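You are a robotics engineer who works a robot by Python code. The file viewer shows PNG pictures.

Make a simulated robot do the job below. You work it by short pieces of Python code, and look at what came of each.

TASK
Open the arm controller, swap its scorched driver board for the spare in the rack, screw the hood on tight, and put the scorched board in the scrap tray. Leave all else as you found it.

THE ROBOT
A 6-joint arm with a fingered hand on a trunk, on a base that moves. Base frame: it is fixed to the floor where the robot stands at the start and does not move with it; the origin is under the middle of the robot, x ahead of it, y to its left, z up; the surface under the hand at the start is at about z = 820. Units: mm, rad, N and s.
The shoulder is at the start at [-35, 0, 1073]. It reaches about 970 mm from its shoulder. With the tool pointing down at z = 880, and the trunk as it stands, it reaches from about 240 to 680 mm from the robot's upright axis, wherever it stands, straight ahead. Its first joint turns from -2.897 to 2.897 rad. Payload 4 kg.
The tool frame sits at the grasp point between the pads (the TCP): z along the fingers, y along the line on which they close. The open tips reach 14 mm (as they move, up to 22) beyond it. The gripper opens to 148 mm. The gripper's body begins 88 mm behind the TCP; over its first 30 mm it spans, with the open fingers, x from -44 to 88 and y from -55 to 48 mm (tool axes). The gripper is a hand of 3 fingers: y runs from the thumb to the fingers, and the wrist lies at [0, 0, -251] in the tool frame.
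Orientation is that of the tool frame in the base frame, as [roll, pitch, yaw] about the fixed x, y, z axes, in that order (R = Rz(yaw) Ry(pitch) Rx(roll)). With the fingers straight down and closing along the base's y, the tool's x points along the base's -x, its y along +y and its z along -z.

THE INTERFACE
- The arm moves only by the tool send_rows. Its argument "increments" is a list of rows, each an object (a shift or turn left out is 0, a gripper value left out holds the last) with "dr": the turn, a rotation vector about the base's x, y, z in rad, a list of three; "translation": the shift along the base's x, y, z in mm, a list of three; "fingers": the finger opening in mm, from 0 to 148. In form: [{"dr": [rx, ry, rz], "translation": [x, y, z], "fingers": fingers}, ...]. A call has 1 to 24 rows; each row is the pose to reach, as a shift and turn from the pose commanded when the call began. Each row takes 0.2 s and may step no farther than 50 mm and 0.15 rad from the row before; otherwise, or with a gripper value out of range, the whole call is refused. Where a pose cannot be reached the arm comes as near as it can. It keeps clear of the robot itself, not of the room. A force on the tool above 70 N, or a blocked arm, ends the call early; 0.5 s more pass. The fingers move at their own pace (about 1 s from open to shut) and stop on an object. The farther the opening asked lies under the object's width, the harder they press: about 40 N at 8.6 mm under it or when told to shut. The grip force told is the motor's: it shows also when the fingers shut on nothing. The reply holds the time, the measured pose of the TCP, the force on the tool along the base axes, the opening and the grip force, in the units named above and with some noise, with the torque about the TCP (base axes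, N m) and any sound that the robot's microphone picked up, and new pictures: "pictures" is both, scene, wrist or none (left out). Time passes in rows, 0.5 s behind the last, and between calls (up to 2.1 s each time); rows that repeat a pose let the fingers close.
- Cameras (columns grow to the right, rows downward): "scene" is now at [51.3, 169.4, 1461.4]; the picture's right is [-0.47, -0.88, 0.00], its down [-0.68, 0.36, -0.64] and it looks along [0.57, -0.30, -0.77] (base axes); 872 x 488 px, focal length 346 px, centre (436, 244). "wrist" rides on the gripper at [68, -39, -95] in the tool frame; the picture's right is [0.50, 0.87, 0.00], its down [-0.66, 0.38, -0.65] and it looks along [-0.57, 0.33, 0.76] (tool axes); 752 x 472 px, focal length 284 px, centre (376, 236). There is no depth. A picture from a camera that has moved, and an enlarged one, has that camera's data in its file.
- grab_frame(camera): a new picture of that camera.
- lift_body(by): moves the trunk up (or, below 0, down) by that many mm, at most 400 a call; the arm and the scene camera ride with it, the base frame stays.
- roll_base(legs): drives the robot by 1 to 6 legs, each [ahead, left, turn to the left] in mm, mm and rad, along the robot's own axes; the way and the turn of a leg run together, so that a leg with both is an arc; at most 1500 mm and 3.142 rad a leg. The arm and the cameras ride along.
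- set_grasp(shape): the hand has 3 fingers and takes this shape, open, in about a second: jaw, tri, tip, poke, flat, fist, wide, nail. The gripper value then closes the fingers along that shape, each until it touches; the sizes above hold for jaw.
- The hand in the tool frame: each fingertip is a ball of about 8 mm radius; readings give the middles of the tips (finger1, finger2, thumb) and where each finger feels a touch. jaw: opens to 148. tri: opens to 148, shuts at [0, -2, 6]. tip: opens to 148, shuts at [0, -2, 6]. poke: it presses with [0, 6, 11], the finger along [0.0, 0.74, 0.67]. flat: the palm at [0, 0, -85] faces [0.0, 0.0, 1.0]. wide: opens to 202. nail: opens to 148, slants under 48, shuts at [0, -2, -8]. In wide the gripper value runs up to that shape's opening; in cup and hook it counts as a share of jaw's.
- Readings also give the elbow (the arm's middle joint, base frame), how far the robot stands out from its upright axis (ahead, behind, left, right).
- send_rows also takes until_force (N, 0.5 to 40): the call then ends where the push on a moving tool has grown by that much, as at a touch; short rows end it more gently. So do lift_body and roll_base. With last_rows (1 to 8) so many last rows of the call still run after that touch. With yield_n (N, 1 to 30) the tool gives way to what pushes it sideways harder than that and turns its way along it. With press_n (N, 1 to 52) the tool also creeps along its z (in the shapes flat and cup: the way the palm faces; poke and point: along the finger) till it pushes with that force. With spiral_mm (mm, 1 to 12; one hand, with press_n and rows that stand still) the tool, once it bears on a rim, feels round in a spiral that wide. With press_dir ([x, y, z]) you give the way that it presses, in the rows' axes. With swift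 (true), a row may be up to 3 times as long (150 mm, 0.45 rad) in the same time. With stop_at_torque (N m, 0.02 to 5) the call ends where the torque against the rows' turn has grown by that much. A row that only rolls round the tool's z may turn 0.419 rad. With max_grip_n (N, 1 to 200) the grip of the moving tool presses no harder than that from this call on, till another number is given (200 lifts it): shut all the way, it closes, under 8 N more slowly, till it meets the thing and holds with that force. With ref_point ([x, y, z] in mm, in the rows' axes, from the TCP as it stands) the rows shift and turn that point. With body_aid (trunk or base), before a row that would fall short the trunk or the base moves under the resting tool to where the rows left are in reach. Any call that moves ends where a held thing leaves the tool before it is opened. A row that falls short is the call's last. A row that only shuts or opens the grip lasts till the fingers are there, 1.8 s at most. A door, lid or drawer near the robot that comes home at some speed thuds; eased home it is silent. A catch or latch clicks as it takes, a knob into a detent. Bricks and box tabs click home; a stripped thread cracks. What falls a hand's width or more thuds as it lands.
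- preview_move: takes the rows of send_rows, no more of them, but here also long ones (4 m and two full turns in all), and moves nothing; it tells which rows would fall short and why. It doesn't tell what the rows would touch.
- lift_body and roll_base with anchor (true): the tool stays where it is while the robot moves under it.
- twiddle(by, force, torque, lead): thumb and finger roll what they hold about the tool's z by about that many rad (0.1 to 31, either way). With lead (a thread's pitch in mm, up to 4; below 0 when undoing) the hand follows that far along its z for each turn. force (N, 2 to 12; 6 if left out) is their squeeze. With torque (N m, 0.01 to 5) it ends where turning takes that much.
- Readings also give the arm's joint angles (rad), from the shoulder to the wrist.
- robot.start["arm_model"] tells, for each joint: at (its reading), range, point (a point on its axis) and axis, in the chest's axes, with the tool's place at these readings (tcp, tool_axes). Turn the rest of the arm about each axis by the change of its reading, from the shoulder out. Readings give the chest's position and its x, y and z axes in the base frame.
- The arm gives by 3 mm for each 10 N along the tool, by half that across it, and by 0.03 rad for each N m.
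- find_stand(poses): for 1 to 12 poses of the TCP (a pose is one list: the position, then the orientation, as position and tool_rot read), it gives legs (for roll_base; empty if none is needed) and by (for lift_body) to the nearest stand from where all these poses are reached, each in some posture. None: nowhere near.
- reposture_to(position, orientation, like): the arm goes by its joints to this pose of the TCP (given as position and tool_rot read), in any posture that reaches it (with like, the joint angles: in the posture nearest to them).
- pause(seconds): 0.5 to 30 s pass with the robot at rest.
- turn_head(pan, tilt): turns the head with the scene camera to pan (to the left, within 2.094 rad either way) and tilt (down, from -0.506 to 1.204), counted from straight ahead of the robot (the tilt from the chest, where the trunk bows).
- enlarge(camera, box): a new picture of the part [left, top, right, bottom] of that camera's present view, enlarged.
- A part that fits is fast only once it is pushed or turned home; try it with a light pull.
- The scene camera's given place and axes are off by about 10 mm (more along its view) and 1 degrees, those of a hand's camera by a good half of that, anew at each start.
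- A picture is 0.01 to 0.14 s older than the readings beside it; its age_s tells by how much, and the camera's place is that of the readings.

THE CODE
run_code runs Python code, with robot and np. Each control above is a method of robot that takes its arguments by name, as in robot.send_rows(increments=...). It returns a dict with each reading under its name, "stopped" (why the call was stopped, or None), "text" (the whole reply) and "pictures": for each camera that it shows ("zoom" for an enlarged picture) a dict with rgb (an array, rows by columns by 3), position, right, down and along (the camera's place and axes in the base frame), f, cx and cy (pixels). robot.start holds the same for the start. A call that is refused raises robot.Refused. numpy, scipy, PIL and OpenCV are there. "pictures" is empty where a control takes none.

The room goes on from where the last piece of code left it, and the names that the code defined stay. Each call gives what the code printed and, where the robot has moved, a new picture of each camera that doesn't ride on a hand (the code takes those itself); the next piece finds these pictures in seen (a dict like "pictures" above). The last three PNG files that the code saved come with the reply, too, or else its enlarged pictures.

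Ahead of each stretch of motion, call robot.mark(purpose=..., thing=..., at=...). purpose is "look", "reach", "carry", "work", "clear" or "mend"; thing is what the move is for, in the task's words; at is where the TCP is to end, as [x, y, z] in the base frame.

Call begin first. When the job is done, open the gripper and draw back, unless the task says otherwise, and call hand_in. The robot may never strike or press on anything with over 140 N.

Request:
begin()

```text
The code runs in /workdir/runs/start0.
t: 0.0
position: [334.7, -84.8, 1007.3]
tool_rot: [-3.141, -0.001, 3.141]
force: [-0.3, 0.0, 0.1]
wrist_torque: [0.01, -0.01, 0.0]
finger_gap: 148.0
finger_force: 0.2
shape: jaw
fingertips: [[70.4, 41.7, 6.1], [-70.9, 41.0, 7.0], [-0.3, -82.4, 5.5]]
joint angles: [0.248, -0.042, 0.0, 2.11, 0.052, 0.909, -1.848]
elbow: [51.6, -3.7, 1439.0]
trunk travel left (down, up): [-225.0, 92.0]
robot x, y, heading: [-0.5, -0.4, -0.001]
stands out: [418.0, 302.0, 357.0, 260.0]
chest position: [-65.1, -0.2, 1077.3]
chest axes: [[0.9857, 0.0, -0.1686], [0.0, 1.0, 0.0], [0.1686, 0.0, 0.9857]]
head pan, tilt: [-0.489, 0.876]
at 0 s; pictures: scene
```

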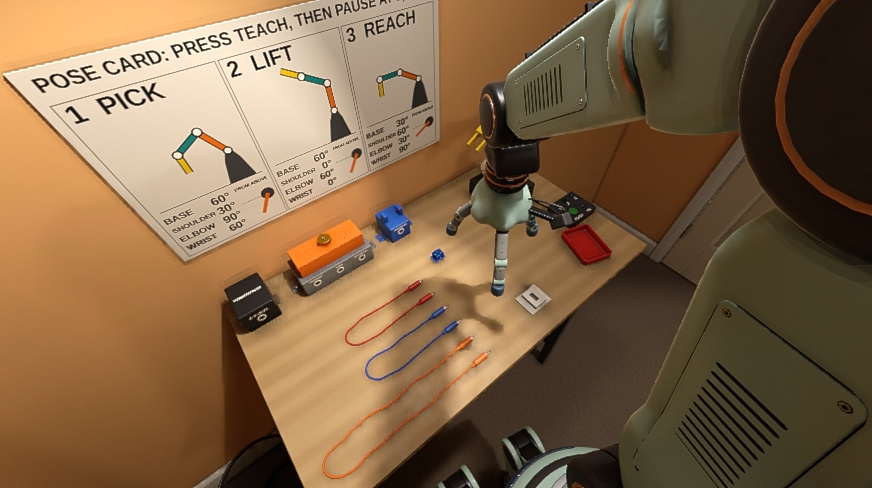

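```python
from PIL import Image
print(robot.start.keys())
print(robot.start['arm_model'])
def save(p,name):
    Image.fromarray(np.asarray(p['rgb']).astype(np.uint8)).save(name)
z=robot.enlarge(camera='scene',box=[270,190,430,310]); save(z['pictures']['zoom'],'a.png')
print({k:v for k,v in z['pictures']['zoom'].items() if k!='rgb'})
z=robot.enlarge(camera='scene',box=[490,180,650,330]); save(z['pictures']['zoom'],'b.png')
w=robot.grab_frame(camera='wrist'); save(w['pictures']['wrist'],'c.png')
print({k:v for k,v in w['pictures']['wrist'].items() if k!='rgb'})
```

```text
dict_keys(['stopped', 'text', 't', 'position', 'tool_rot', 'force', 'wrist_torque', 'finger_gap', 'finger_force', 'shape', 'fingertips', 'joint angles', 'elbow', 'trunk travel left (down, up)', 'robot x, y, heading', 'stands out', 'chest position', 'chest axes', 'head pan, tilt', 'pictures', 'arm_model'])
{'at': [0.24871, -0.04206, 0.0, 2.11028, 0.05253, 0.90967, -1.8483], 'range': [[-2.86234, 2.86234], [-1.46608, 2.05949], [0.0, 0.0], [0.03491, 2.56563], [-2.86234, 2.86234], [-2.00713, 2.00713], [-3.00197, 3.00197]], 'point': [[30.0, 0.0, -167.5], [30.0, 0.0, 0.0], [25.4, 1.2, 112.2], [51.6, -5.5, 375.7], [163.3, -33.9, 356.3], [363.5, -84.7, 244.2], [375.3, -84.7, 175.2]], 'axis': [[0.0, 0.0, -1.0], [0.2461, 0.9692, 0.0], [0.0, 0.0, 0.0], [0.2461, 0.9692, 0.0], [0.8518, -0.2163, -0.4771], [0.2701, 0.9617, 0.0462], [0.1687, 0.0, -0.9857]], 'slides': [False, False, False, False, False, False, False], 'tcp': [405.8, -84.7, -2.9], 'tool_axes': [[-0.9857, 0.0001, -0.1687], [0.0001, 1.0, 0.0], [0.1687, 0.0, -0.9857]]}
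{'position': array([  51.3,  169.4, 1461.4]), 'right': array([-0.4699, -0.8827,  0.    ]), 'down': array([-0.6778,  0.3608, -0.6407]), 'along': array([ 0.5655, -0.301 , -0.7678]), 'f': 1408.4, 'cx': 785.7, 'cy': 219.6, 'age_s': 0.024}
{'position': array([ 268.3, -123.6, 1100.3]), 'right': array([-0.4982,  0.8671,  0.001 ]), 'down': array([0.6562, 0.3764, 0.654 ]), 'along': array([ 0.5667,  0.3265, -0.7565]), 'f': 284.0, 'cx': 376.0, 'cy': 236.0, 'age_s': 0.022}
at 0 s; pictures: a.png, b.png, c.png
```

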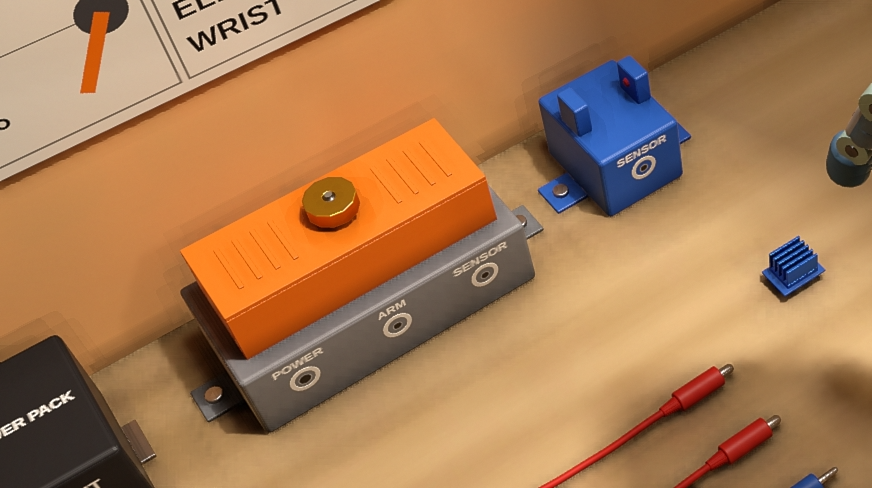

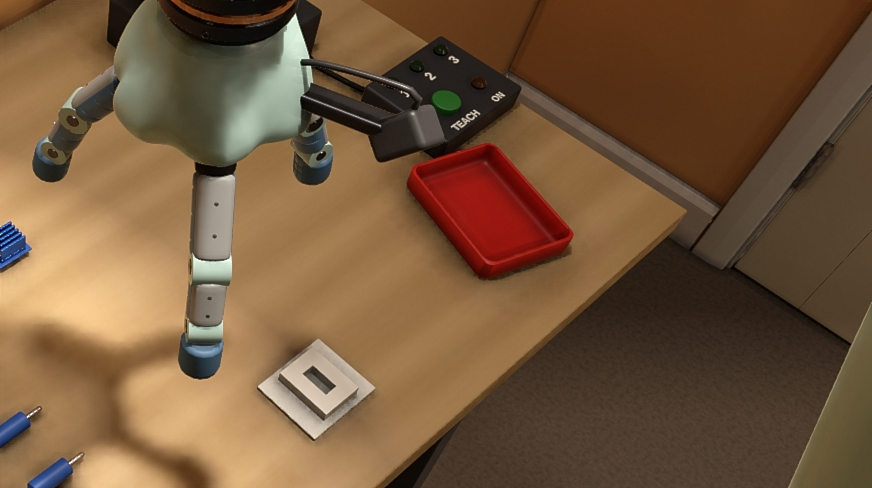

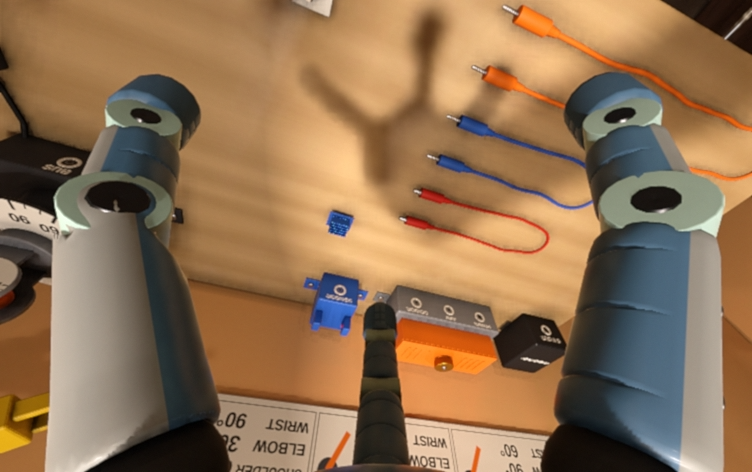

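```python
z=robot.enlarge(camera='scene',box=[415,235,465,275]); save(z['pictures']['zoom'],'a.png')
z=robot.enlarge(camera='scene',box=[505,275,565,325]); save(z['pictures']['zoom'],'b.png')
z=robot.enlarge(camera='wrist',box=[290,190,400,260]); save(z['pictures']['zoom'],'c.png')
```

```text
at 0 s; pictures: a.png, b.png, c.png
```

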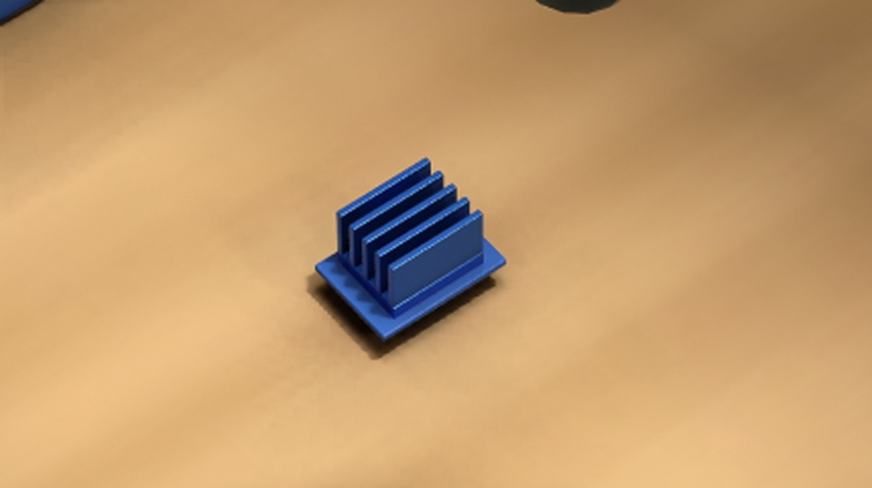

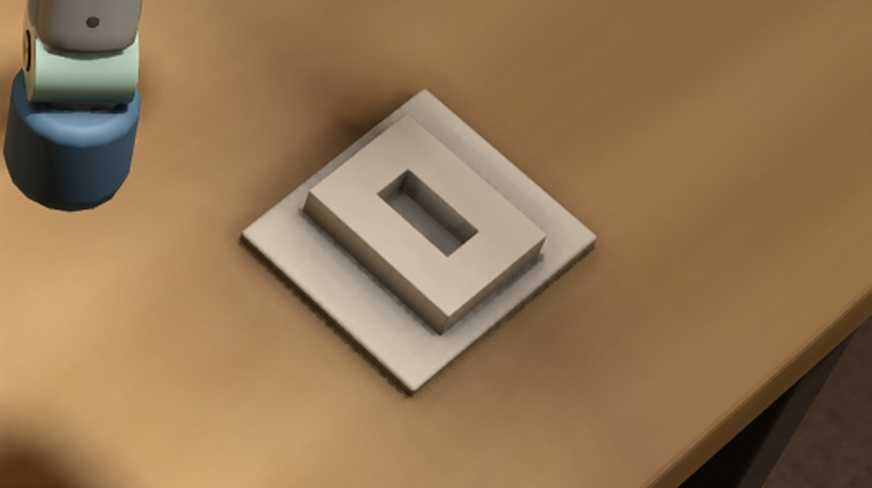

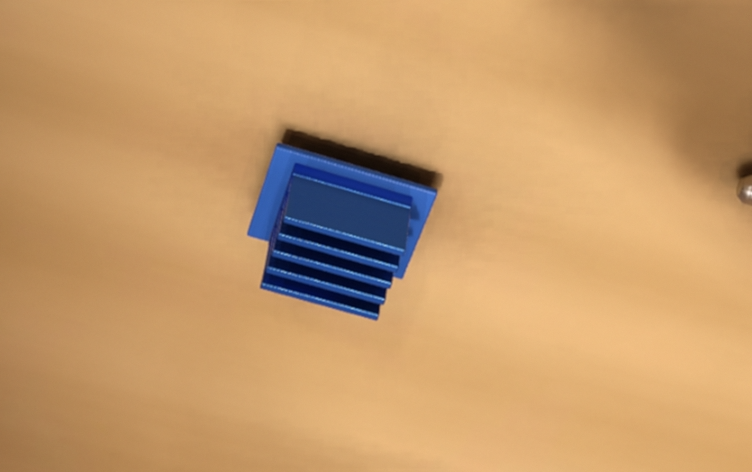

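```python
z=robot.enlarge(camera='scene',box=[420,90,640,290]); save(z['pictures']['zoom'],'a.png')
z=robot.enlarge(camera='wrist',box=[0,0,250,472]); save(z['pictures']['zoom'],'b.png')
z=robot.enlarge(camera='wrist',box=[290,250,590,400]); save(z['pictures']['zoom'],'c.png')
```

```text
at 0 s; pictures: a.png, b.png, c.png
```

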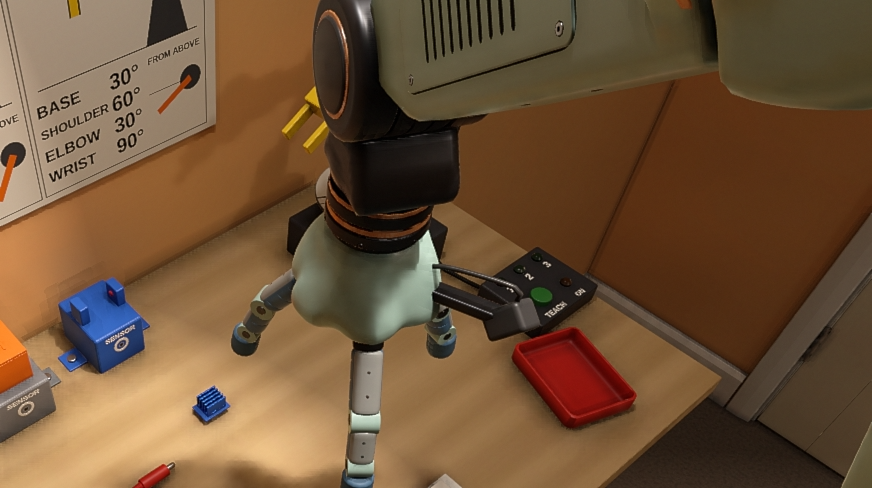

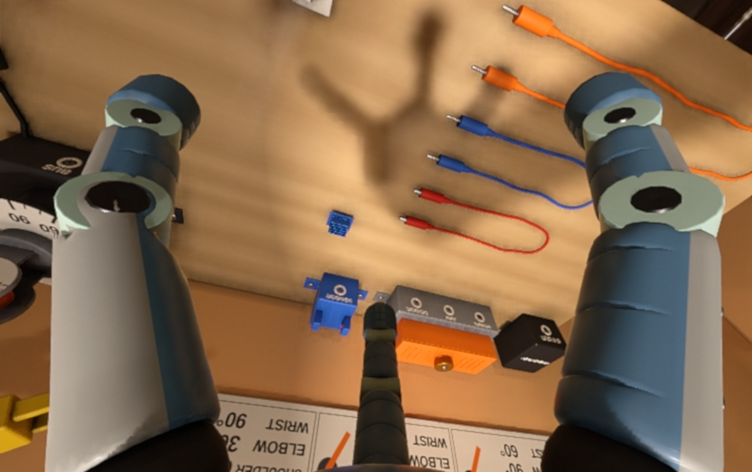

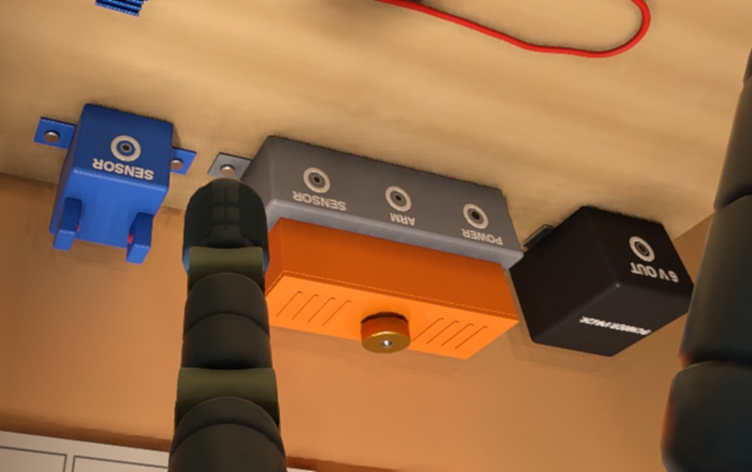

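```python
z=robot.enlarge(camera='wrist',box=[315,203,365,243]); save(z['pictures']['zoom'],'a.png')
z=robot.enlarge(camera='wrist',box=[0,40,200,260]); save(z['pictures']['zoom'],'b.png')
z=robot.enlarge(camera='scene',box=[200,250,560,488]); save(z['pictures']['zoom'],'c.png')
```

```text
at 0 s; pictures: a.png, b.png, c.png
```

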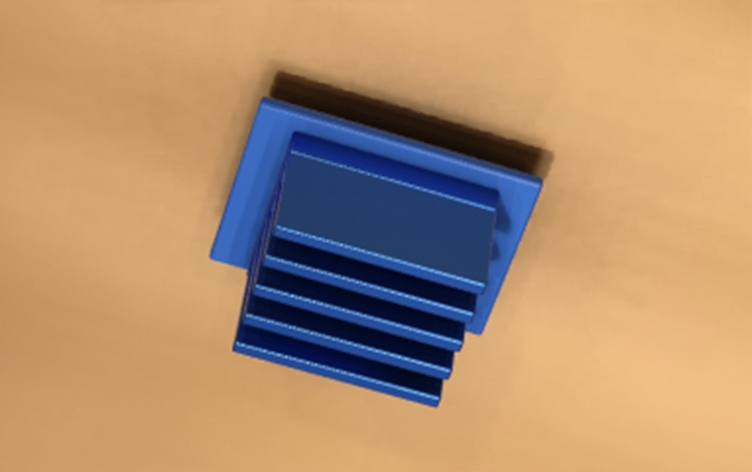

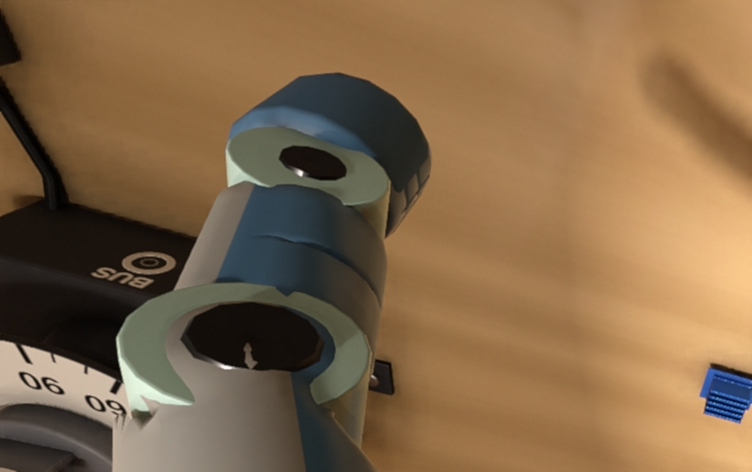

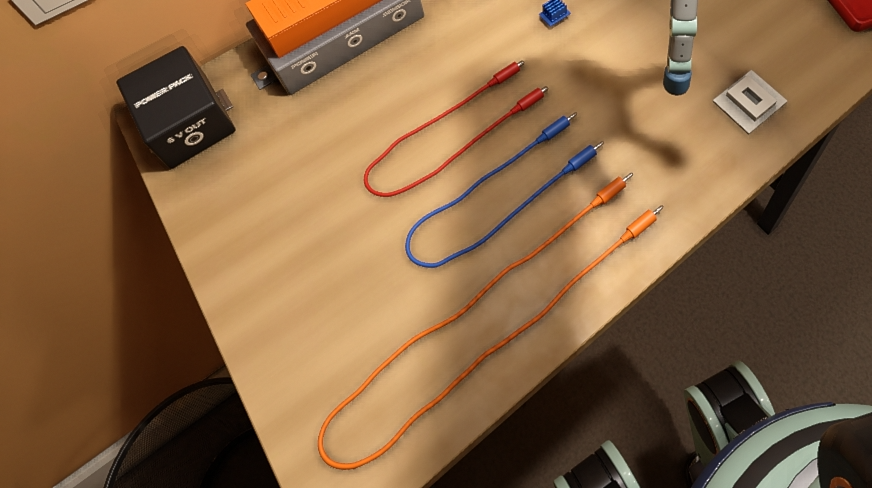

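```python
from scipy.spatial.transform import Rotation as Rot
import cv2
def ray(p,u,v):
    d=np.array(p['along'])+(u-p['cx'])/p['f']*np.array(p['right'])+(v-p['cy'])/p['f']*np.array(p['down'])
    return np.array(p['position'],float), d/np.linalg.norm(d)
def onz(p,u,v,z):
    o,d=ray(p,u,v); return o+d*(z-o[2])/d[2]
def tri(*obs):
    A=np.zeros((3,3));b=np.zeros(3);R=[]
    for p,u,v in obs:
        o,d=ray(p,u,v);M=np.eye(3)-np.outer(d,d);A+=M;b+=M@o;R.append((o,M))
    x=np.linalg.solve(A,b)
    return x.round(1),[round(float(np.linalg.norm(M@(x-o))),1) for o,M in R]
def proj(p,X):
    d=np.array(X,float)-np.array(p['position']);z=d@np.array(p['along'])
    return np.array([p['cx']+p['f']*(d@np.array(p['right']))/z,p['cy']+p['f']*(d@np.array(p['down']))/z])
def zoom(cam,box,name=None):
    p=robot.enlarge(camera=cam,box=[int(b) for b in box])['pictures']['zoom']
    if name: save(p,name)
    return p
S1=zoom('scene',[270,190,430,310]); W1=zoom('wrist',[290,250,590,400])
S2=zoom('scene',[415,235,465,275]); W2=zoom('wrist',[315,203,365,243])
print('screw',tri((S1,329,197),(W1,387,343)))
print('sock power',tri((S1,304,378),(W1,475,216)))
print('sock arm',tri((S1,397,325),(W1,398,198)))
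print('sock sensor',tri((S1,485,274),(W1,316,180)))
print('hood FL',tri((S1,226,320),(W1,518,321)))
print('hood FR',tri((S1,487,178),(W1,281,272)))
print('hood BL',tri((S1,181,250),(W1,467,359)))
print('base FL bottom',tri((S1,270,432),(W1,501,190)))
print('base FR bottom',tri((S1,535,277),(W1,270,136)))
print('board FL',tri((S2,384,337),(W2,541,180)))
print('board FR',tri((S2,506,261),(W2,264,98)))
print('board BL',tri((S2,316,267),(W2,481,334)))
print('fin FL',tri((S2,391,265),(W2,484,286)))
print('fin FR',tri((S2,482,211),(W2,276,229)))
print('fin BL',tri((S2,338,211),(W2,438,405)))
print('fin BR',tri((S2,429,159),(W2,234,349)))
S0=robot.start['pictures']['scene']
for n,(u,v) in dict(wallL=(222,300),wallR=(440,190),deskFR=(646,241),deskF=(400,470),tray=(586,243),rack=(533,298)).items(): print(n,onz(S0,u,v,820).round(0))
```

```text
screw (array([565.9, 155.5, 923.3]), [2.3, 2.3])
sock power (array([517. , 199.6, 856. ]), [2.3, 2.3])
sock arm (array([526.3, 147.4, 855.9]), [2.7, 2.7])
sock sensor (array([535.9,  94.9, 856.3]), [3.0, 3.0])
hood FL (array([525.9, 220.7, 911.1]), [1.2, 1.2])
hood FR (array([554. ,  78.6, 908.3]), [2.6, 2.6])
hood BL (array([578.1, 230.2, 911.4]), [2.1, 2.1])
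base FL bottom (array([511.3, 225.3, 831.8]), [2.3, 2.3])
base FR bottom (array([540. ,  67.9, 832.3]), [3.0, 3.0])
board FL (array([455.9, -46.7, 841.5]), [3.7, 3.7])
board FR (array([460. , -74.4, 842.3]), [3.9, 3.9])
board BL (array([476.6, -43.1, 841.1]), [3.5, 3.5])
fin FL (array([459.8, -50.1, 856.1]), [3.9, 3.9])
fin FR (array([462.5, -70.2, 856.9]), [3.8, 3.8])
fin BL (array([475.6, -47.4, 855.8]), [3.8, 3.8])
fin BR (array([478.5, -67.7, 856.1]), [3.7, 3.7])
wallL [601. 392. 820.]
wallR [ 691. -183.  820.]
deskFR [ 292. -537.  820.]
deskF [144. 184. 820.]
tray [ 356. -404.  820.]
rack [ 294. -194.  820.]
at 0 s; pictures: 015_zoom.png, 016_zoom.png, 017_zoom.png
```

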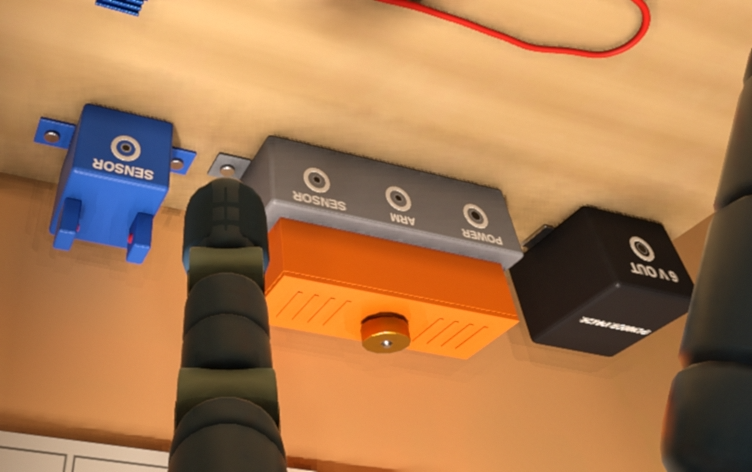

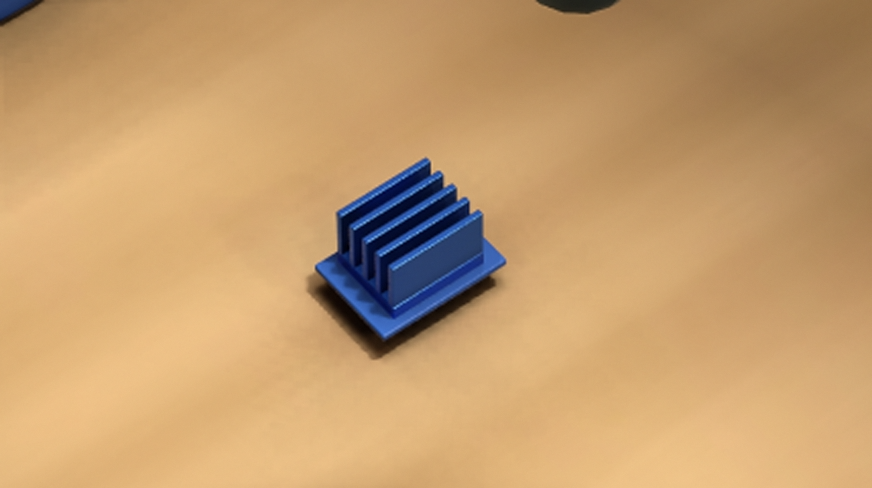

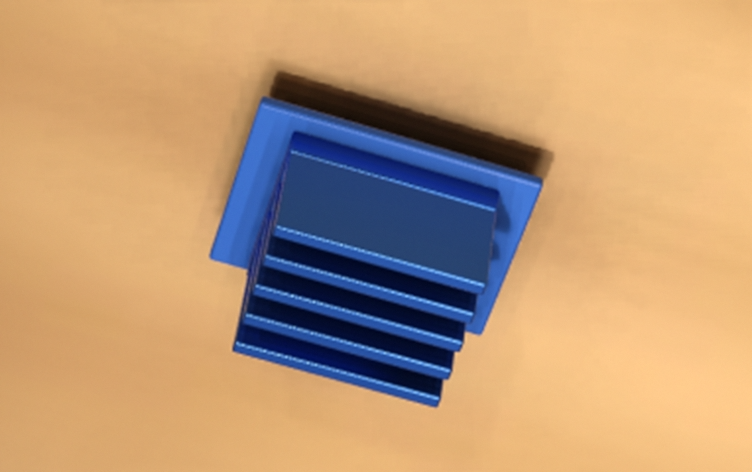

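```python
import pickle
R0=np.diag([-1.,1,-1])
def Ryaw(deg): return Rot.from_euler('z',deg,degrees=True).as_matrix()@R0
def Rof(r): return Rot.from_euler('xyz',r['tool_rot']).as_matrix()
cur={'p':np.array(robot.start['position'],float),'R':Rof(robot.start),'g':148.}
def brief(r):
    print({k:r[k] for k in ['t','position','tool_rot','force','wrist_torque','finger_gap','finger_force','fingertips','stopped'] if k in r})
def sync(r):
    cur['p']=np.array(r['position'],float);cur['R']=Rof(r)
def rows_to(way,step=40.,astep=0.13,ease=True,nmin=1):
    # way: list of (p,R,g); a smooth run through the way points
    P=[cur['p']];Rs=[cur['R']];G=[cur['g']]
    for p,R,g in way:
        P.append(np.array(p,float) if p is not None else P[-1]);Rs.append(R if R is not None else Rs[-1]);G.append(g if g is not None else G[-1])
    L=[max(np.linalg.norm(P[i+1]-P[i])/step,np.linalg.norm(Rot.from_matrix(Rs[i+1]@Rs[i].T).as_rotvec())/astep,1e-6) for i in range(len(way))]
    C=np.r_[0,np.cumsum(L)];T=C[-1]
    n=max(nmin,int(np.ceil(T+(1.5 if ease and T>2 else 0))))
    w=np.ones(n)
    if ease and n>=4: w[0]=0.55;w[-1]=0.3;w[-2]=0.7
    s=np.cumsum(w)/w.sum()*T
    rows=[]
    for x in s:
        i=min(np.searchsorted(C,x-1e-9)-1,len(L)-1);i=max(i,0);a=min(1,(x-C[i])/L[i])
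        p=P[i]+(P[i+1]-P[i])*a
        R=Rot.from_rotvec(a*Rot.from_matrix(Rs[i+1]@Rs[i].T).as_rotvec()).as_matrix()@Rs[i]
        row={'translation':[float(v) for v in p-cur['p']],'dr':[float(v) for v in Rot.from_matrix(R@cur['R'].T).as_rotvec()]}
        if any(w_[2] is not None for w_ in way): row['fingers']=float(G[i]+(G[i+1]-G[i])*a)
        rows.append(row)
    return rows,P[-1],Rs[-1],G[-1]
LOG=[]
def go(way,step=40.,astep=0.13,ease=True,nmin=1,hold=0,pictures='wrist',**kw):
    rows,p,R,g=rows_to(way,step,astep,ease,nmin)
    rows+= [dict(rows[-1]) for _ in range(hold)]
    r=robot.send_rows(increments=rows,pictures=pictures,**kw)
    cur['g']=g
    if r['stopped'] or 'press_n' in kw or 'yield_n' in kw: sync(r)
    else: cur['p']=p;cur['R']=R
    LOG.append(r);brief(r)
    return r
W0=robot.grab_frame(camera='wrist')['pictures']['wrist']
W1r=robot.start
WA=zoom('wrist',[385,280,505,380],'a.png')
SA=zoom('scene',[280,210,380,300],'b.png')
rows,_,_,_=rows_to([((545,150,1000),Ryaw(-79),50)])
print(len(rows));print(robot.preview_move(increments=rows)['text'])
robot.mark(purpose='reach',thing='thumb screw of the hood',at=[566,155,925])
r=robot.set_grasp(shape='tip');print(r['text'])
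```

```text
13
every row is in reach
fingertips at the last pose, as now bent (base frame): [[572.0, 228.0, 993.0], [599.0, 88.0, 993.0], [465.0, 134.0, 993.0]]
t: 0.9
position: [334.7, -84.8, 1007.3]
tool_rot: [-3.141, -0.001, 3.141]
force: [-0.3, 1.0, -0.2]
wrist_torque: [0.01, -0.02, -0.01]
finger_gap: 148.0
finger_force: 0.2
shape: tip
fingertips: [[70.4, 41.7, 6.1], [-70.9, 41.0, 7.0], [-0.3, -82.4, 5.5]]
joint angles: [0.248, -0.042, 0.0, 2.11, 0.052, 0.909, -1.848]
elbow: [51.6, -3.7, 1439.0]
trunk travel left (down, up): [-225.0, 92.0]
robot x, y, heading: [-0.5, -0.4, -0.001]
stands out: [418.0, 302.0, 357.0, 260.0]
chest position: [-65.1, -0.2, 1077.3]
chest axes: [[0.9857, 0.0, -0.1686], [0.0, 1.0, 0.0], [0.1686, 0.0, 0.9857]]
head pan, tilt: [-0.489, 0.876]
at 1 s; pictures: scene, a.png, b.png
```

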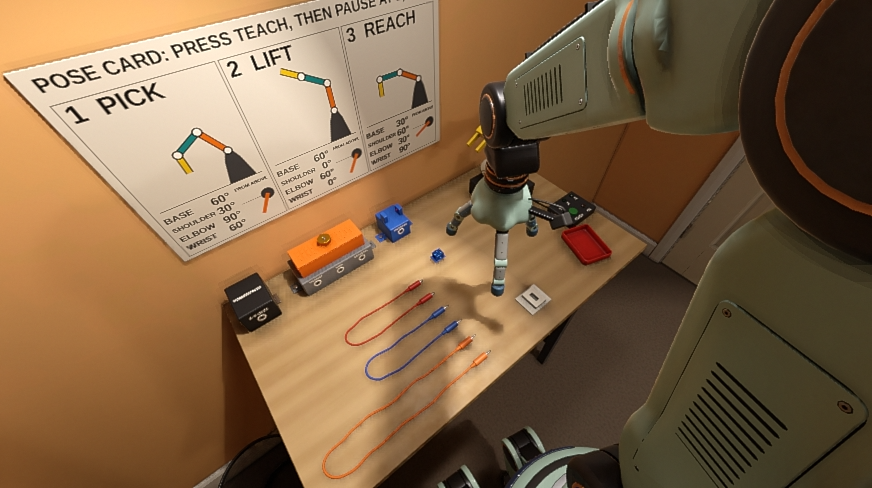

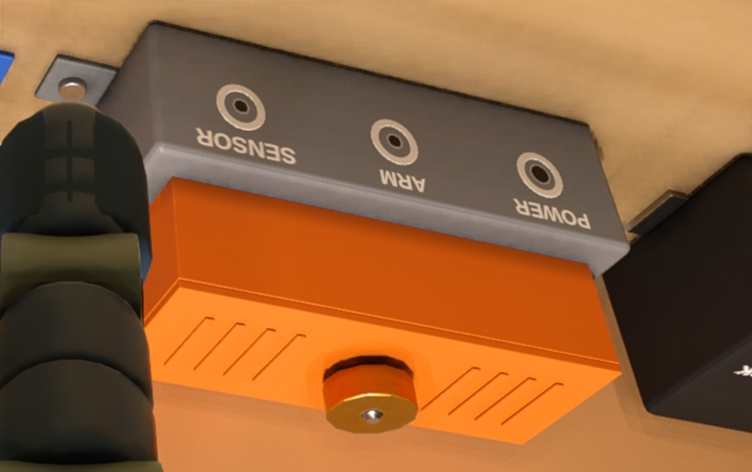

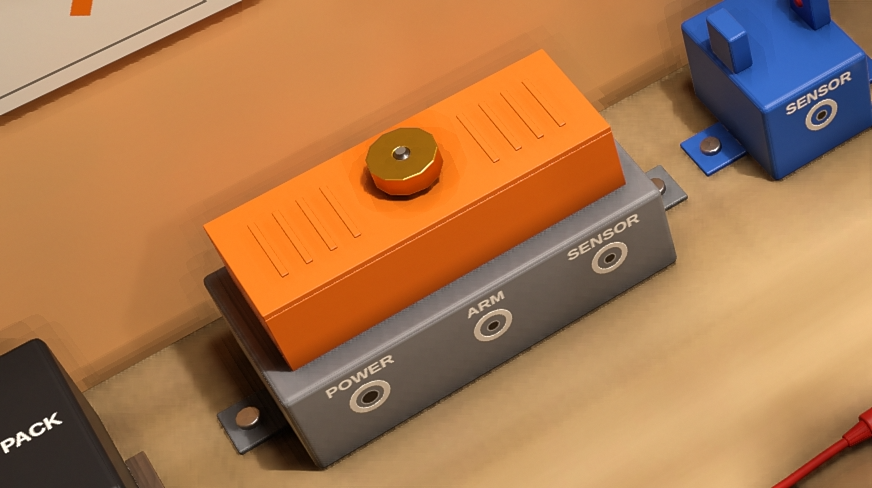

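```python
r=go([((548,150,990),Ryaw(-79),50)])
print(r['joint angles'])
W3=r['pictures']['wrist'];W3r=r;save(W3,'a.png')
```

```text
{'t': 4.0, 'position': [547.6, 149.7, 989.4], 'tool_rot': [3.138, 0.002, 1.762], 'force': [0.0, 0.9, 0.1], 'wrist_torque': [0.0, 0.01, 0.01], 'finger_gap': 48.5, 'finger_force': 0.1, 'fingertips': [[26.3, 14.9, 5.1], [-27.1, 15.3, 5.8], [0.1, -32.9, 5.8]], 'stopped': None}
[-0.269, 0.525, 0.0, 1.276, -0.051, 1.175, 0.093]
at 4 s; pictures: scene, a.png
```

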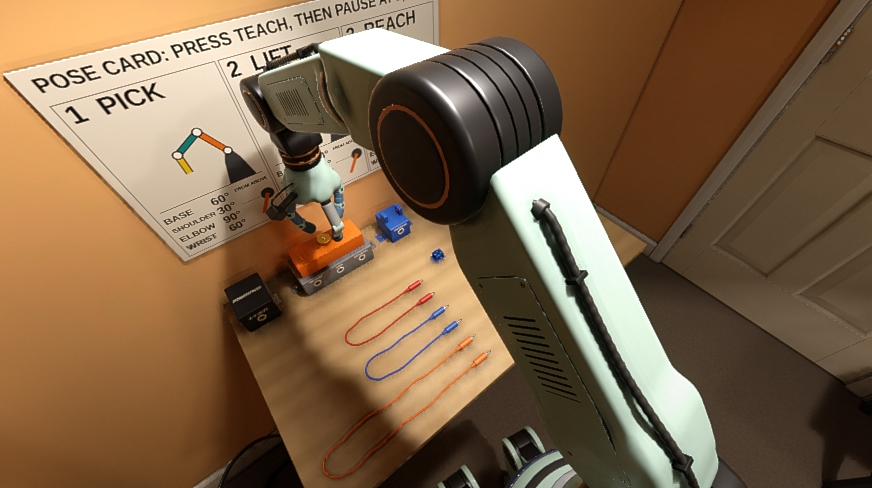

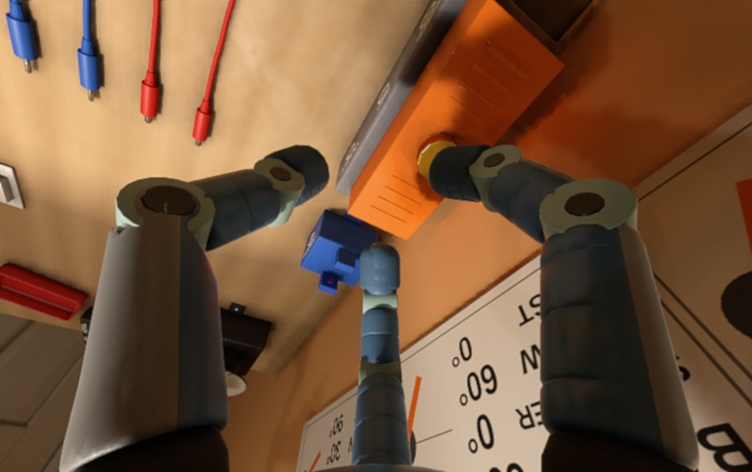

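```python
W3a=zoom('wrist',[320,110,500,250],'a.png')
W3b=zoom('wrist',[420,0,600,113],'b.png')
S3=zoom('scene',[255,160,385,290],'c.png')
for p in (W3a,W3b,S3): print({k:v for k,v in p.items() if k!='rgb'})
```

```text
{'position': array([ 496.3,  210. , 1083.1]), 'right': array([0.7544, 0.6564, 0.0025]), 'down': array([ 0.494 , -0.5703,  0.6563]), 'along': array([ 0.4322, -0.4939, -0.7545]), 'f': 957.4, 'cx': 261.4, 'cy': 424.8, 'age_s': 0.026}
{'position': array([ 496.3,  210. , 1083.1]), 'right': array([0.7544, 0.6564, 0.0025]), 'down': array([ 0.494 , -0.5703,  0.6563]), 'along': array([ 0.4322, -0.4939, -0.7545]), 'f': 1186.1, 'cx': -183.7, 'cy': 985.8, 'age_s': 0.026}
{'position': array([  51.3,  169.3, 1461.4]), 'right': array([-0.4699, -0.8827,  0.    ]), 'down': array([-0.6778,  0.3608, -0.6406]), 'along': array([ 0.5655, -0.301 , -0.7679]), 'f': 1300.0, 'cx': 871.4, 'cy': 315.3, 'age_s': 0.028}
at 4 s; pictures: a.png, b.png, c.png
```

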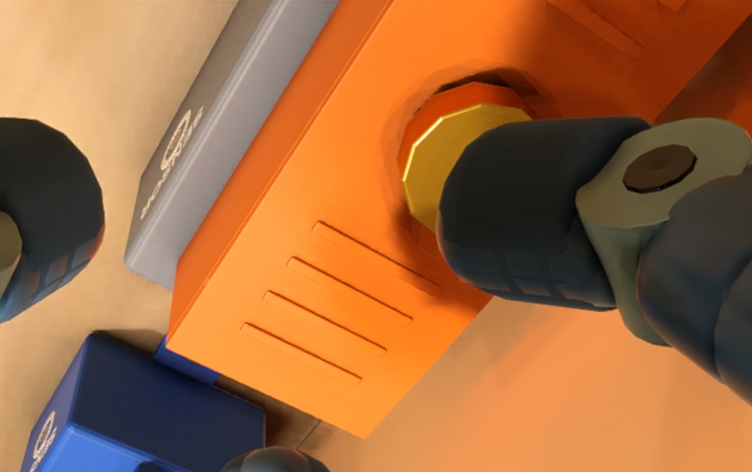

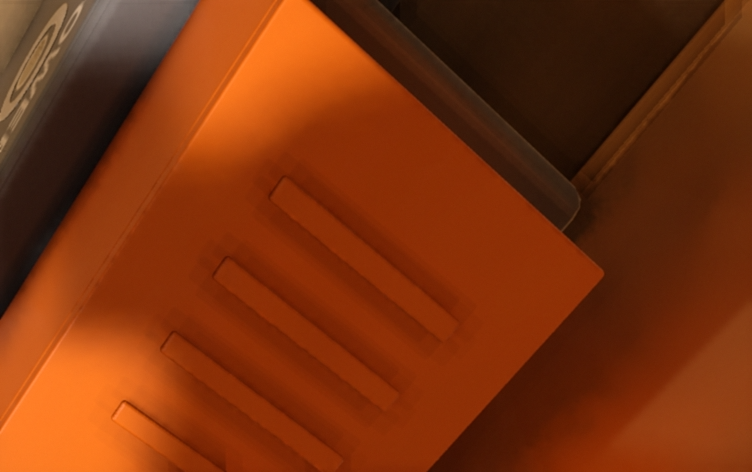

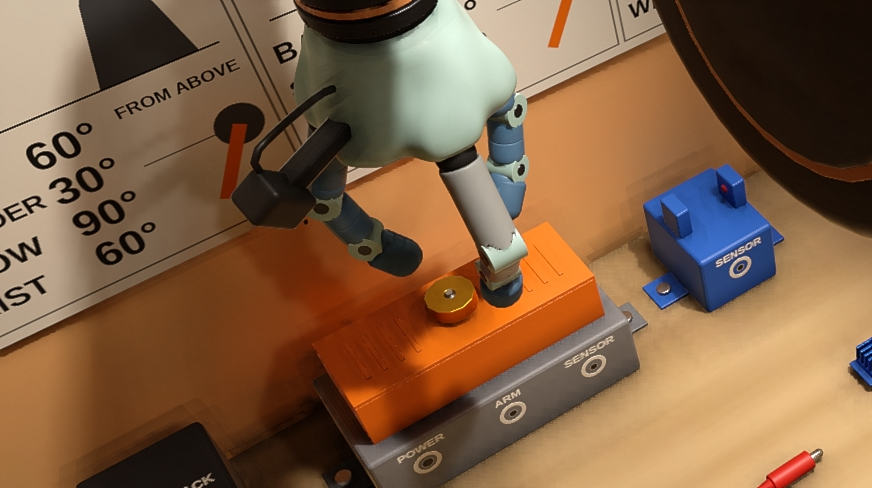

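```python
W3c=zoom('wrist',[0,30,230,175],'a.png')
S3b=zoom('scene',[395,270,505,370],'b.png')
im=Image.fromarray(np.asarray(W0['rgb']).astype(np.uint8)).crop((380,0,560,240)).resize((720,960),Image.BICUBIC);im.save('c.png')
```

```text
at 4 s; pictures: a.png, b.png, c.png
```

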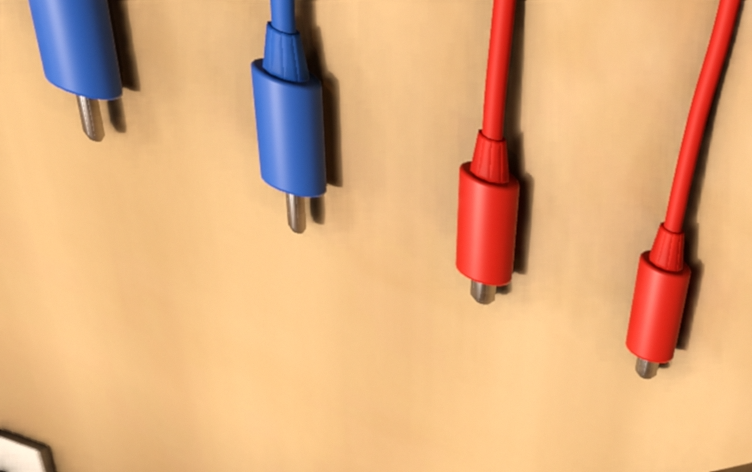

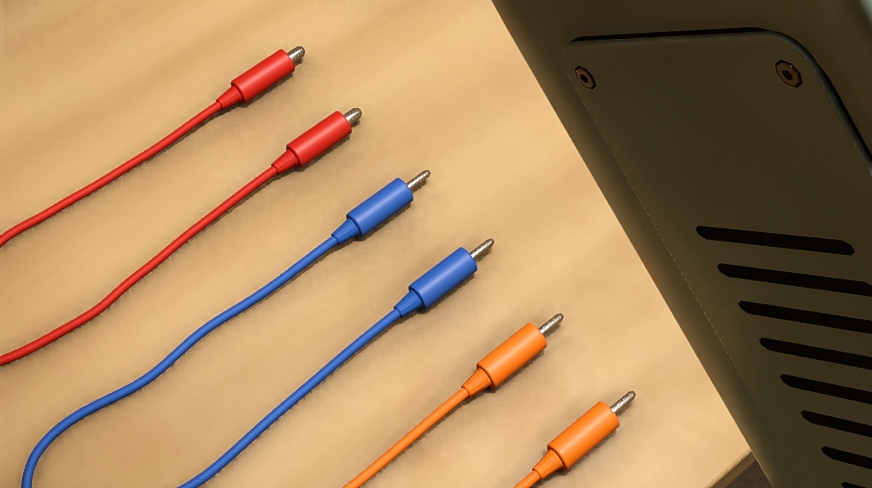

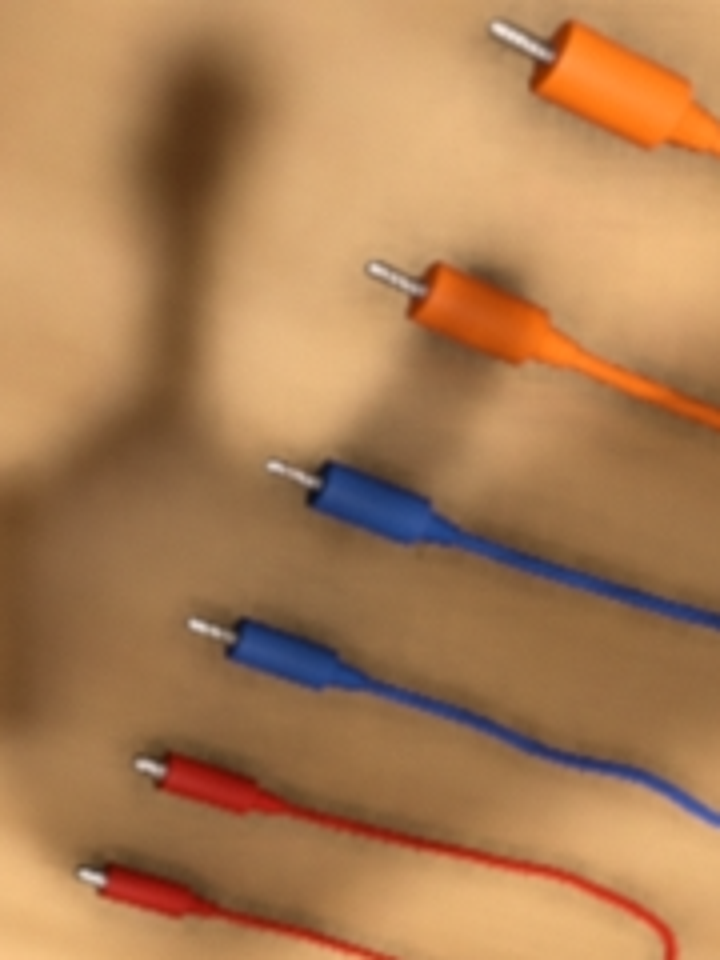

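```python
from scipy.optimize import least_squares
OBS=[]  # (cam, pic, name, u, v, sigma px)
def ob(cam,p,s=1.5,**pts):
    for n,(u,v) in pts.items(): OBS.append((cam,{k:v_ for k,v_ in p.items() if k!='rgb'},n,u,v,s))
ob('w',WA,2,hFR=(182,279),hFL=(621,372),hBL=(523,444),stud=(372,416),sS=(241,106),sA=(394,141),sP=(540,174),hbFR=(174,177),hbFL=(588,265))
ob('s',SA,1.5,hFL=(263,316),hFR=(611,129),hBL=(204,227),hBR=(542,49),stud=(401,151),sP=(370,396),sA=(492,325),sS=(609,258),hbFL=(293,371),hbFR=(625,183))
ob('w',W3a,2,hFR=(166,346),hBR=(365,438),hbFR=(178,262))
ob('w',W3b,2.5,hBL=(605,273))
ob('w',W3c,3,b2=(95,137),b1=(298,229),r2=(483,299),r1=(646,374))
ob('s',S3b,2,r1=(302,50),r2=(358,112),b1=(428,173),b2=(491,242),o1=(561,317),o2=(633,394))
f=lambda u,v:(380+u/4,v/4)
ob('w',W0,0.8,r1=f(82,874),r2=f(140,765),b1=f(192,624),b2=f(270,465),o1=f(370,267),o2=f(495,26))
ob('s',S2,3,pFL=(384,337),pFR=(506,261),pBL=(316,267),fFL=(391,265),fFR=(482,211),fBL=(338,211),fBR=(429,159))
ob('w',W2,4,pFL=(541,180),pFR=(264,98),pBL=(481,334),fFL=(484,286),fFR=(276,229),fBL=(438,405),fBR=(234,349))
CAL={'w':np.zeros(6),'s':np.zeros(6)}
def fix(p,cam,c=None):
    c=CAL[cam] if c is None else c
    M=np.array([p['right'],p['down'],p['along']],float).T
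    M2=M@Rot.from_rotvec(c[3:]).as_matrix()
    q=dict(p);q['position']=np.array(p['position'])+M@c[:3];q['right'],q['down'],q['along']=M2.T
    return q
KNOWN={}
def BA(extra=None,verbose=True):
    names=sorted({o[2] for o in OBS if o[2] not in KNOWN and sum(q[2]==o[2] for q in OBS)>1})
    X0=[tri(*[(fix(o[1],o[0]),o[3],o[4]) for o in OBS if o[2]==n])[0] for n in names]
    use=[o for o in OBS if o[2] in names or o[2] in KNOWN]
    def res(x):
        c={'w':x[:6],'s':x[6:12]};P=dict(zip(names,x[12:].reshape(-1,3)));P.update(KNOWN)
        r=[]
        for cam,p,n,u,v,s in use: r+=list((proj(fix(p,cam,c[cam]),P[n])-[u,v])/s)
        r+=list(c['w']/[3,3,4,.007,.007,.007])+list(c['s']/[6,6,10,.012,.012,.012])
        if extra: r+=list(extra(P))
        return np.array(r)
    s=least_squares(res,np.r_[CAL['w'],CAL['s'],np.ravel(X0)],loss='soft_l1',x_scale='jac')
    CAL['w']=s.x[:6];CAL['s']=s.x[6:12]
    P=dict(zip(names,s.x[12:].reshape(-1,3)))
    sd=np.sqrt(np.diag(np.linalg.inv(s.jac.T@s.jac)))
    if verbose:
        print('cost',s.cost,len(s.fun));print('w',CAL['w'].round(4),sd[:6].round(4));print('s',CAL['s'].round(4),sd[6:12].round(4))
        for i,n in enumerate(names): print(n,P[n].round(1),sd[12+3*i:15+3*i].round(1))
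        for i,o in enumerate(use):
            if np.abs(s.fun[2*i:2*i+2]).max()>2: print('big',o[0],o[2],s.fun[2*i:2*i+2].round(1))
    return P
def flat(P):
    return [(P[a][2]-P[b][2])/0.3 for a,b in [('hFL','hFR'),('hFL','hBL'),('hFL','hBR'),('sS','sP'),('b1','b2'),('r1','r2'),('o1','o2'),('r1','b2'),('r1','o2')]]
P=BA(flat)
c=(P['hFL']+P['hFR']+P['hBL']+P['hBR'])/4;print(c,np.linalg.norm(P['hFL']-P['hFR']),np.linalg.norm(P['hFL']-P['hBL']),np.degrees(np.arctan2(*(P['hFL']-P['hFR'])[[1,0]]))-90)
```

```text
cost 10.361141570741859 127
w [-0.9821  0.6577  4.7192 -0.009  -0.0062 -0.0051] [2.4401e+00 2.9050e+00 5.8478e+00 3.5000e-03 5.7000e-03 5.8000e-03]
s [-2.54500e-01 -2.09160e+00 -1.41369e+01 -9.50000e-03 -1.36000e-02
  1.05000e-02] [5.17020e+00 4.64600e+00 1.22582e+01 5.40000e-03 6.60000e-03 6.20000e-03]
b1 [360.7 -11.7 820.4] [3.3 1.9 4.4]
b2 [319.1 -19.4 820.4] [3.8 2.  4.4]
fBL [492.3 -41.8 837.1] [1.9 1.  4.5]
fBR [495.6 -63.2 837.2] [1.9 0.9 4.6]
fFL [476.  -44.6 836.7] [2.  1.1 4.5]
fFR [479.2 -65.9 837.2] [2.  0.9 4.6]
hBL [597.6 249.  899.9] [2.4 4.7 4.3]
hBR [624.5  99.9 900. ] [1.5 2.7 4.3]
hFL [543.3 238.3 899.9] [2.4 4.5 4.3]
hFR [568.5  89.8 899.8] [1.4 2.5 4.3]
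hbFL [542.7 238.4 863.8] [2.6 4.6 4.4]
hbFR [568.8  90.3 864.3] [1.4 2.5 4.3]
o1 [276.5 -27.4 820.4] [4.4 2.2 4.4]
o2 [234.8 -34.8 820.4] [5.  2.4 4.4]
pBL [493.9 -37.2 821.1] [2.  1.1 4.6]
pFL [472.6 -41.  820.5] [2.1 1.1 4.6]
pFR [477.4 -70.3 820.4] [2.1 1.  4.7]
r1 [444.    8.2 820.4] [2.3 1.7 4.4]
r2 [402.5   0.9 820.5] [2.8 1.8 4.4]
sA [544.5 162.5 840.6] [2.2 3.5 4.5]
sP [534.2 216.7 841. ] [2.5 4.3 4.4]
sS [553.8 107.7 840.9] [1.9 2.8 4.4]
stud [584.3 169.1 914. ] [2.  3.6 4.4]
big w hFR [-0.2  2.5]
[583.4687521  169.25807742 899.91251042] 150.61980535592508 55.39874232787282 9.630652667560895
at 4 s; pictures: none, as the robot has not moved
```

```python
W3d=zoom('wrist',[280,260,560,472],'a.png')
S0f=fix(S0,'s')
for u,v in [(88,388),(215,322),(608,103),(685,65)]: print(onz(fix(SA,'s'),u,v,813.5).round(1))
for u,v in [(580,185),(730,5),(590,195),(750,15)]: print(onz(fix(W3b,'w'),u,v,813.5).round(1))
im=Image.fromarray(np.asarray(S0['rgb']).astype(np.uint8)).crop((240,60,460,240)).resize((1100,900),Image.BICUBIC);im.save('b.png')
def tipsB(r): return np.array(r['position'])+np.array(r['fingertips'])@Rof(r).T
print([proj(fix(S3,'s'),t).round(0) for t in tipsB(W3r)])
print([proj(fix(W3a,'w'),t).round(0) for t in tipsB(W3r)])
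print([proj(fix(W3,'w'),t).round(0) for t in tipsB(W3r)])
Sb=dict(S0);Sb.update(f=1125.6,cx=0.05,cy=208.2)
print([proj(fix(Sb,'s'),t).round(0) for t in tipsB(robot.start)])
```

```text
[616.8 322.5 813.5]
[625.2 267.3 813.5]
[663.1  73.3 813.5]
[668.4  32.1 813.5]
[627.7 273.1 813.5]
[621.8 302.4 813.5]
[630.6 273.6 813.5]
[625.8 304.1 813.5]
[array([410., 246.]), array([502., 198.]), array([501., 276.])]
[array([491., 268.]), array([264., 532.]), array([ 23., 254.])]
[array([444., 190.]), array([377., 268.]), array([305., 185.])]
[array([196., 350.]), array([ 54., 162.]), array([310., 163.])]
at 4 s; pictures: a.png, b.png
```

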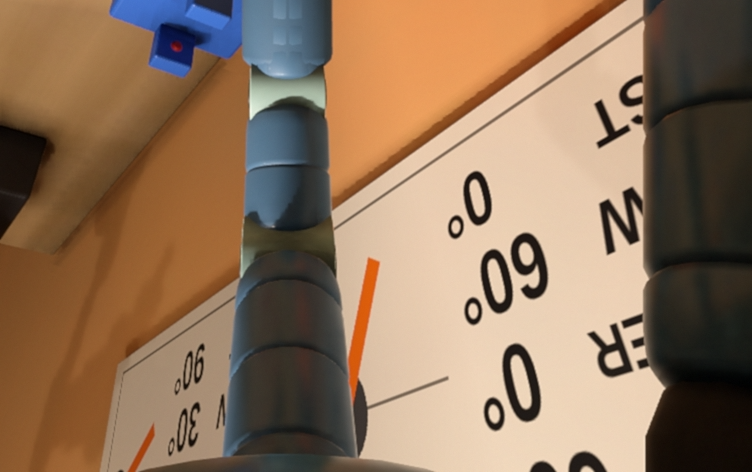

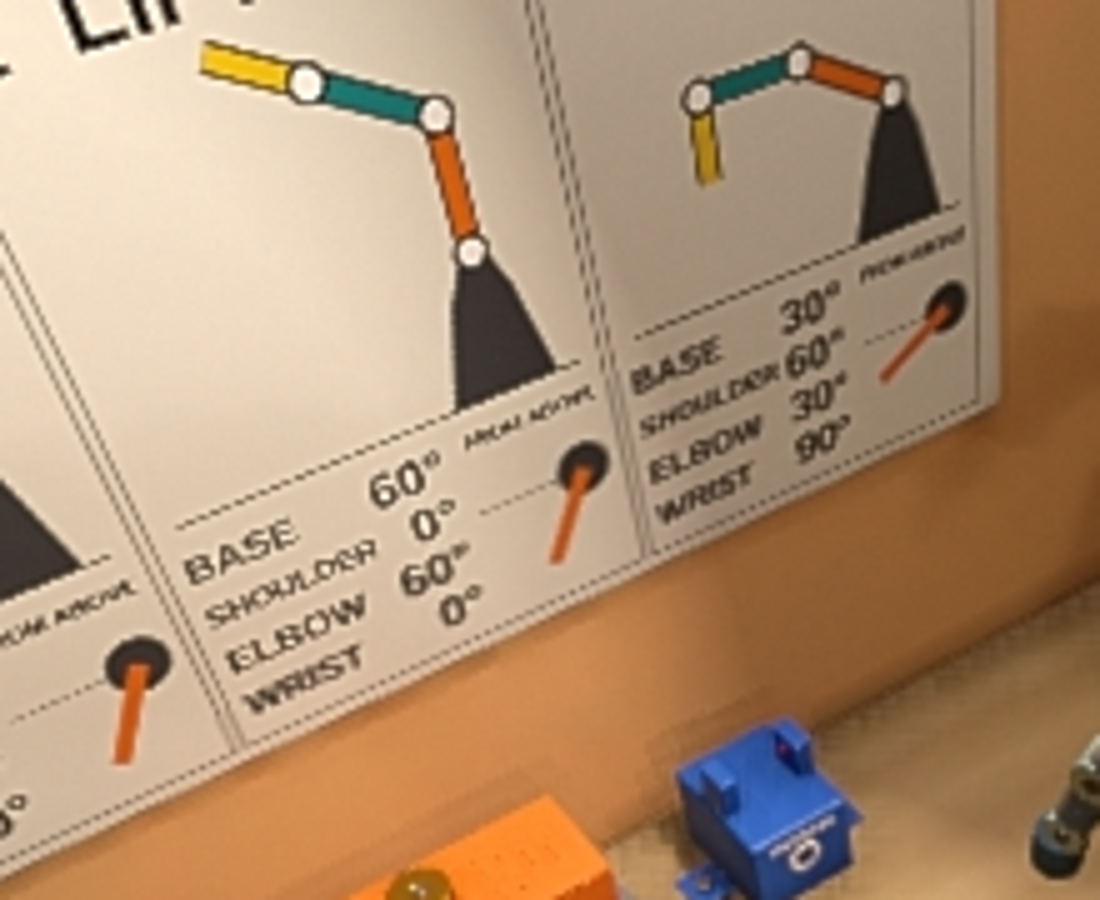

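```python
ob('s',S0,0.5,postBR=(439.8,140.4),ptr2=(351.2,172.4),ptr3=(416.8,136.2))
ob('w',W3d,2,postBR=(118,366),ptr2=(374,259),ptr3=(153,425))
P=BA(flat)
n=np.array([np.cos(np.radians(10)),np.sin(np.radians(10)),0])
for k in ['postBR','ptr2','ptr3','hBR','hBL']: print(k,(P[k]-P['stud'])@n)
Wt=zoom('wrist',[240,130,520,310],'a.png')
St=zoom('scene',[295,195,355,250],'b.png')
print([proj(fix(Wt,'w'),t).round(0) for t in tipsB(W3r)],[proj(fix(St,'s'),t).round(0) for t in tipsB(W3r)])
```

```text
cost 10.523468561176823 139
w [-0.9924  0.734   4.7492 -0.0088 -0.0063 -0.005 ] [2.3634e+00 2.9089e+00 5.8483e+00 3.3000e-03 5.5000e-03 5.8000e-03]
s [-1.67500e-01 -1.79590e+00 -1.39894e+01 -9.10000e-03 -1.37000e-02
  1.06000e-02] [5.08170e+00 4.45110e+00 1.22553e+01 5.20000e-03 6.50000e-03 6.20000e-03]
b1 [360.8 -11.7 820.4] [3.3 1.9 4.4]
b2 [319.2 -19.4 820.4] [3.8 2.  4.4]
fBL [492.3 -41.8 837.2] [1.9 1.  4.5]
fBR [495.6 -63.2 837.2] [1.9 0.9 4.6]
fFL [476.  -44.6 836.7] [2.  1.1 4.5]
fFR [479.2 -65.9 837.2] [2.  0.9 4.6]
hBL [597.7 248.9 899.9] [2.4 4.7 4.4]
hBR [624.5  99.8 899.9] [1.5 2.7 4.3]
hFL [543.3 238.3 899.9] [2.4 4.5 4.3]
hFR [568.5  89.8 899.8] [1.4 2.5 4.3]
hbFL [542.8 238.4 863.8] [2.6 4.6 4.4]
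hbFR [568.8  90.2 864.3] [1.4 2.5 4.4]
o1 [276.6 -27.4 820.4] [4.4 2.2 4.4]
o2 [234.9 -34.8 820.4] [5.  2.4 4.4]
pBL [494.  -37.3 821.1] [2.  1.1 4.6]
pFL [472.6 -41.  820.5] [2.1 1.1 4.6]
pFR [477.4 -70.3 820.5] [2.1 0.9 4.7]
postBR [ 709.  -180.7  965.5] [2.7 2.8 4.8]
ptr2 [665.4  62.3 990.6] [2.4 2.7 4.7]
ptr3 [ 696.7 -113.5 1005.7] [2.2 2.1 4.8]
r1 [444.    8.2 820.5] [2.3 1.7 4.4]
r2 [4.025e+02 8.000e-01 8.205e+02] [2.8 1.8 4.4]
sA [544.5 162.4 840.6] [2.2 3.5 4.5]
sP [534.2 216.6 841. ] [2.5 4.3 4.4]
sS [553.8 107.6 841. ] [1.9 2.8 4.4]
stud [584.3 169.  914. ] [2.  3.6 4.4]
big w hFR [-0.2  2.5]
postBR 62.04533736558371
ptr2 61.34640699419628
ptr3 61.627378388524356
hBR 27.63454325329137
hBL 27.06633453445667
[array([544., 156.]), array([367., 361.]), array([180., 145.])] [array([329., 270.]), array([548., 158.]), array([545., 342.])]
at 4 s; pictures: a.png, b.png
```

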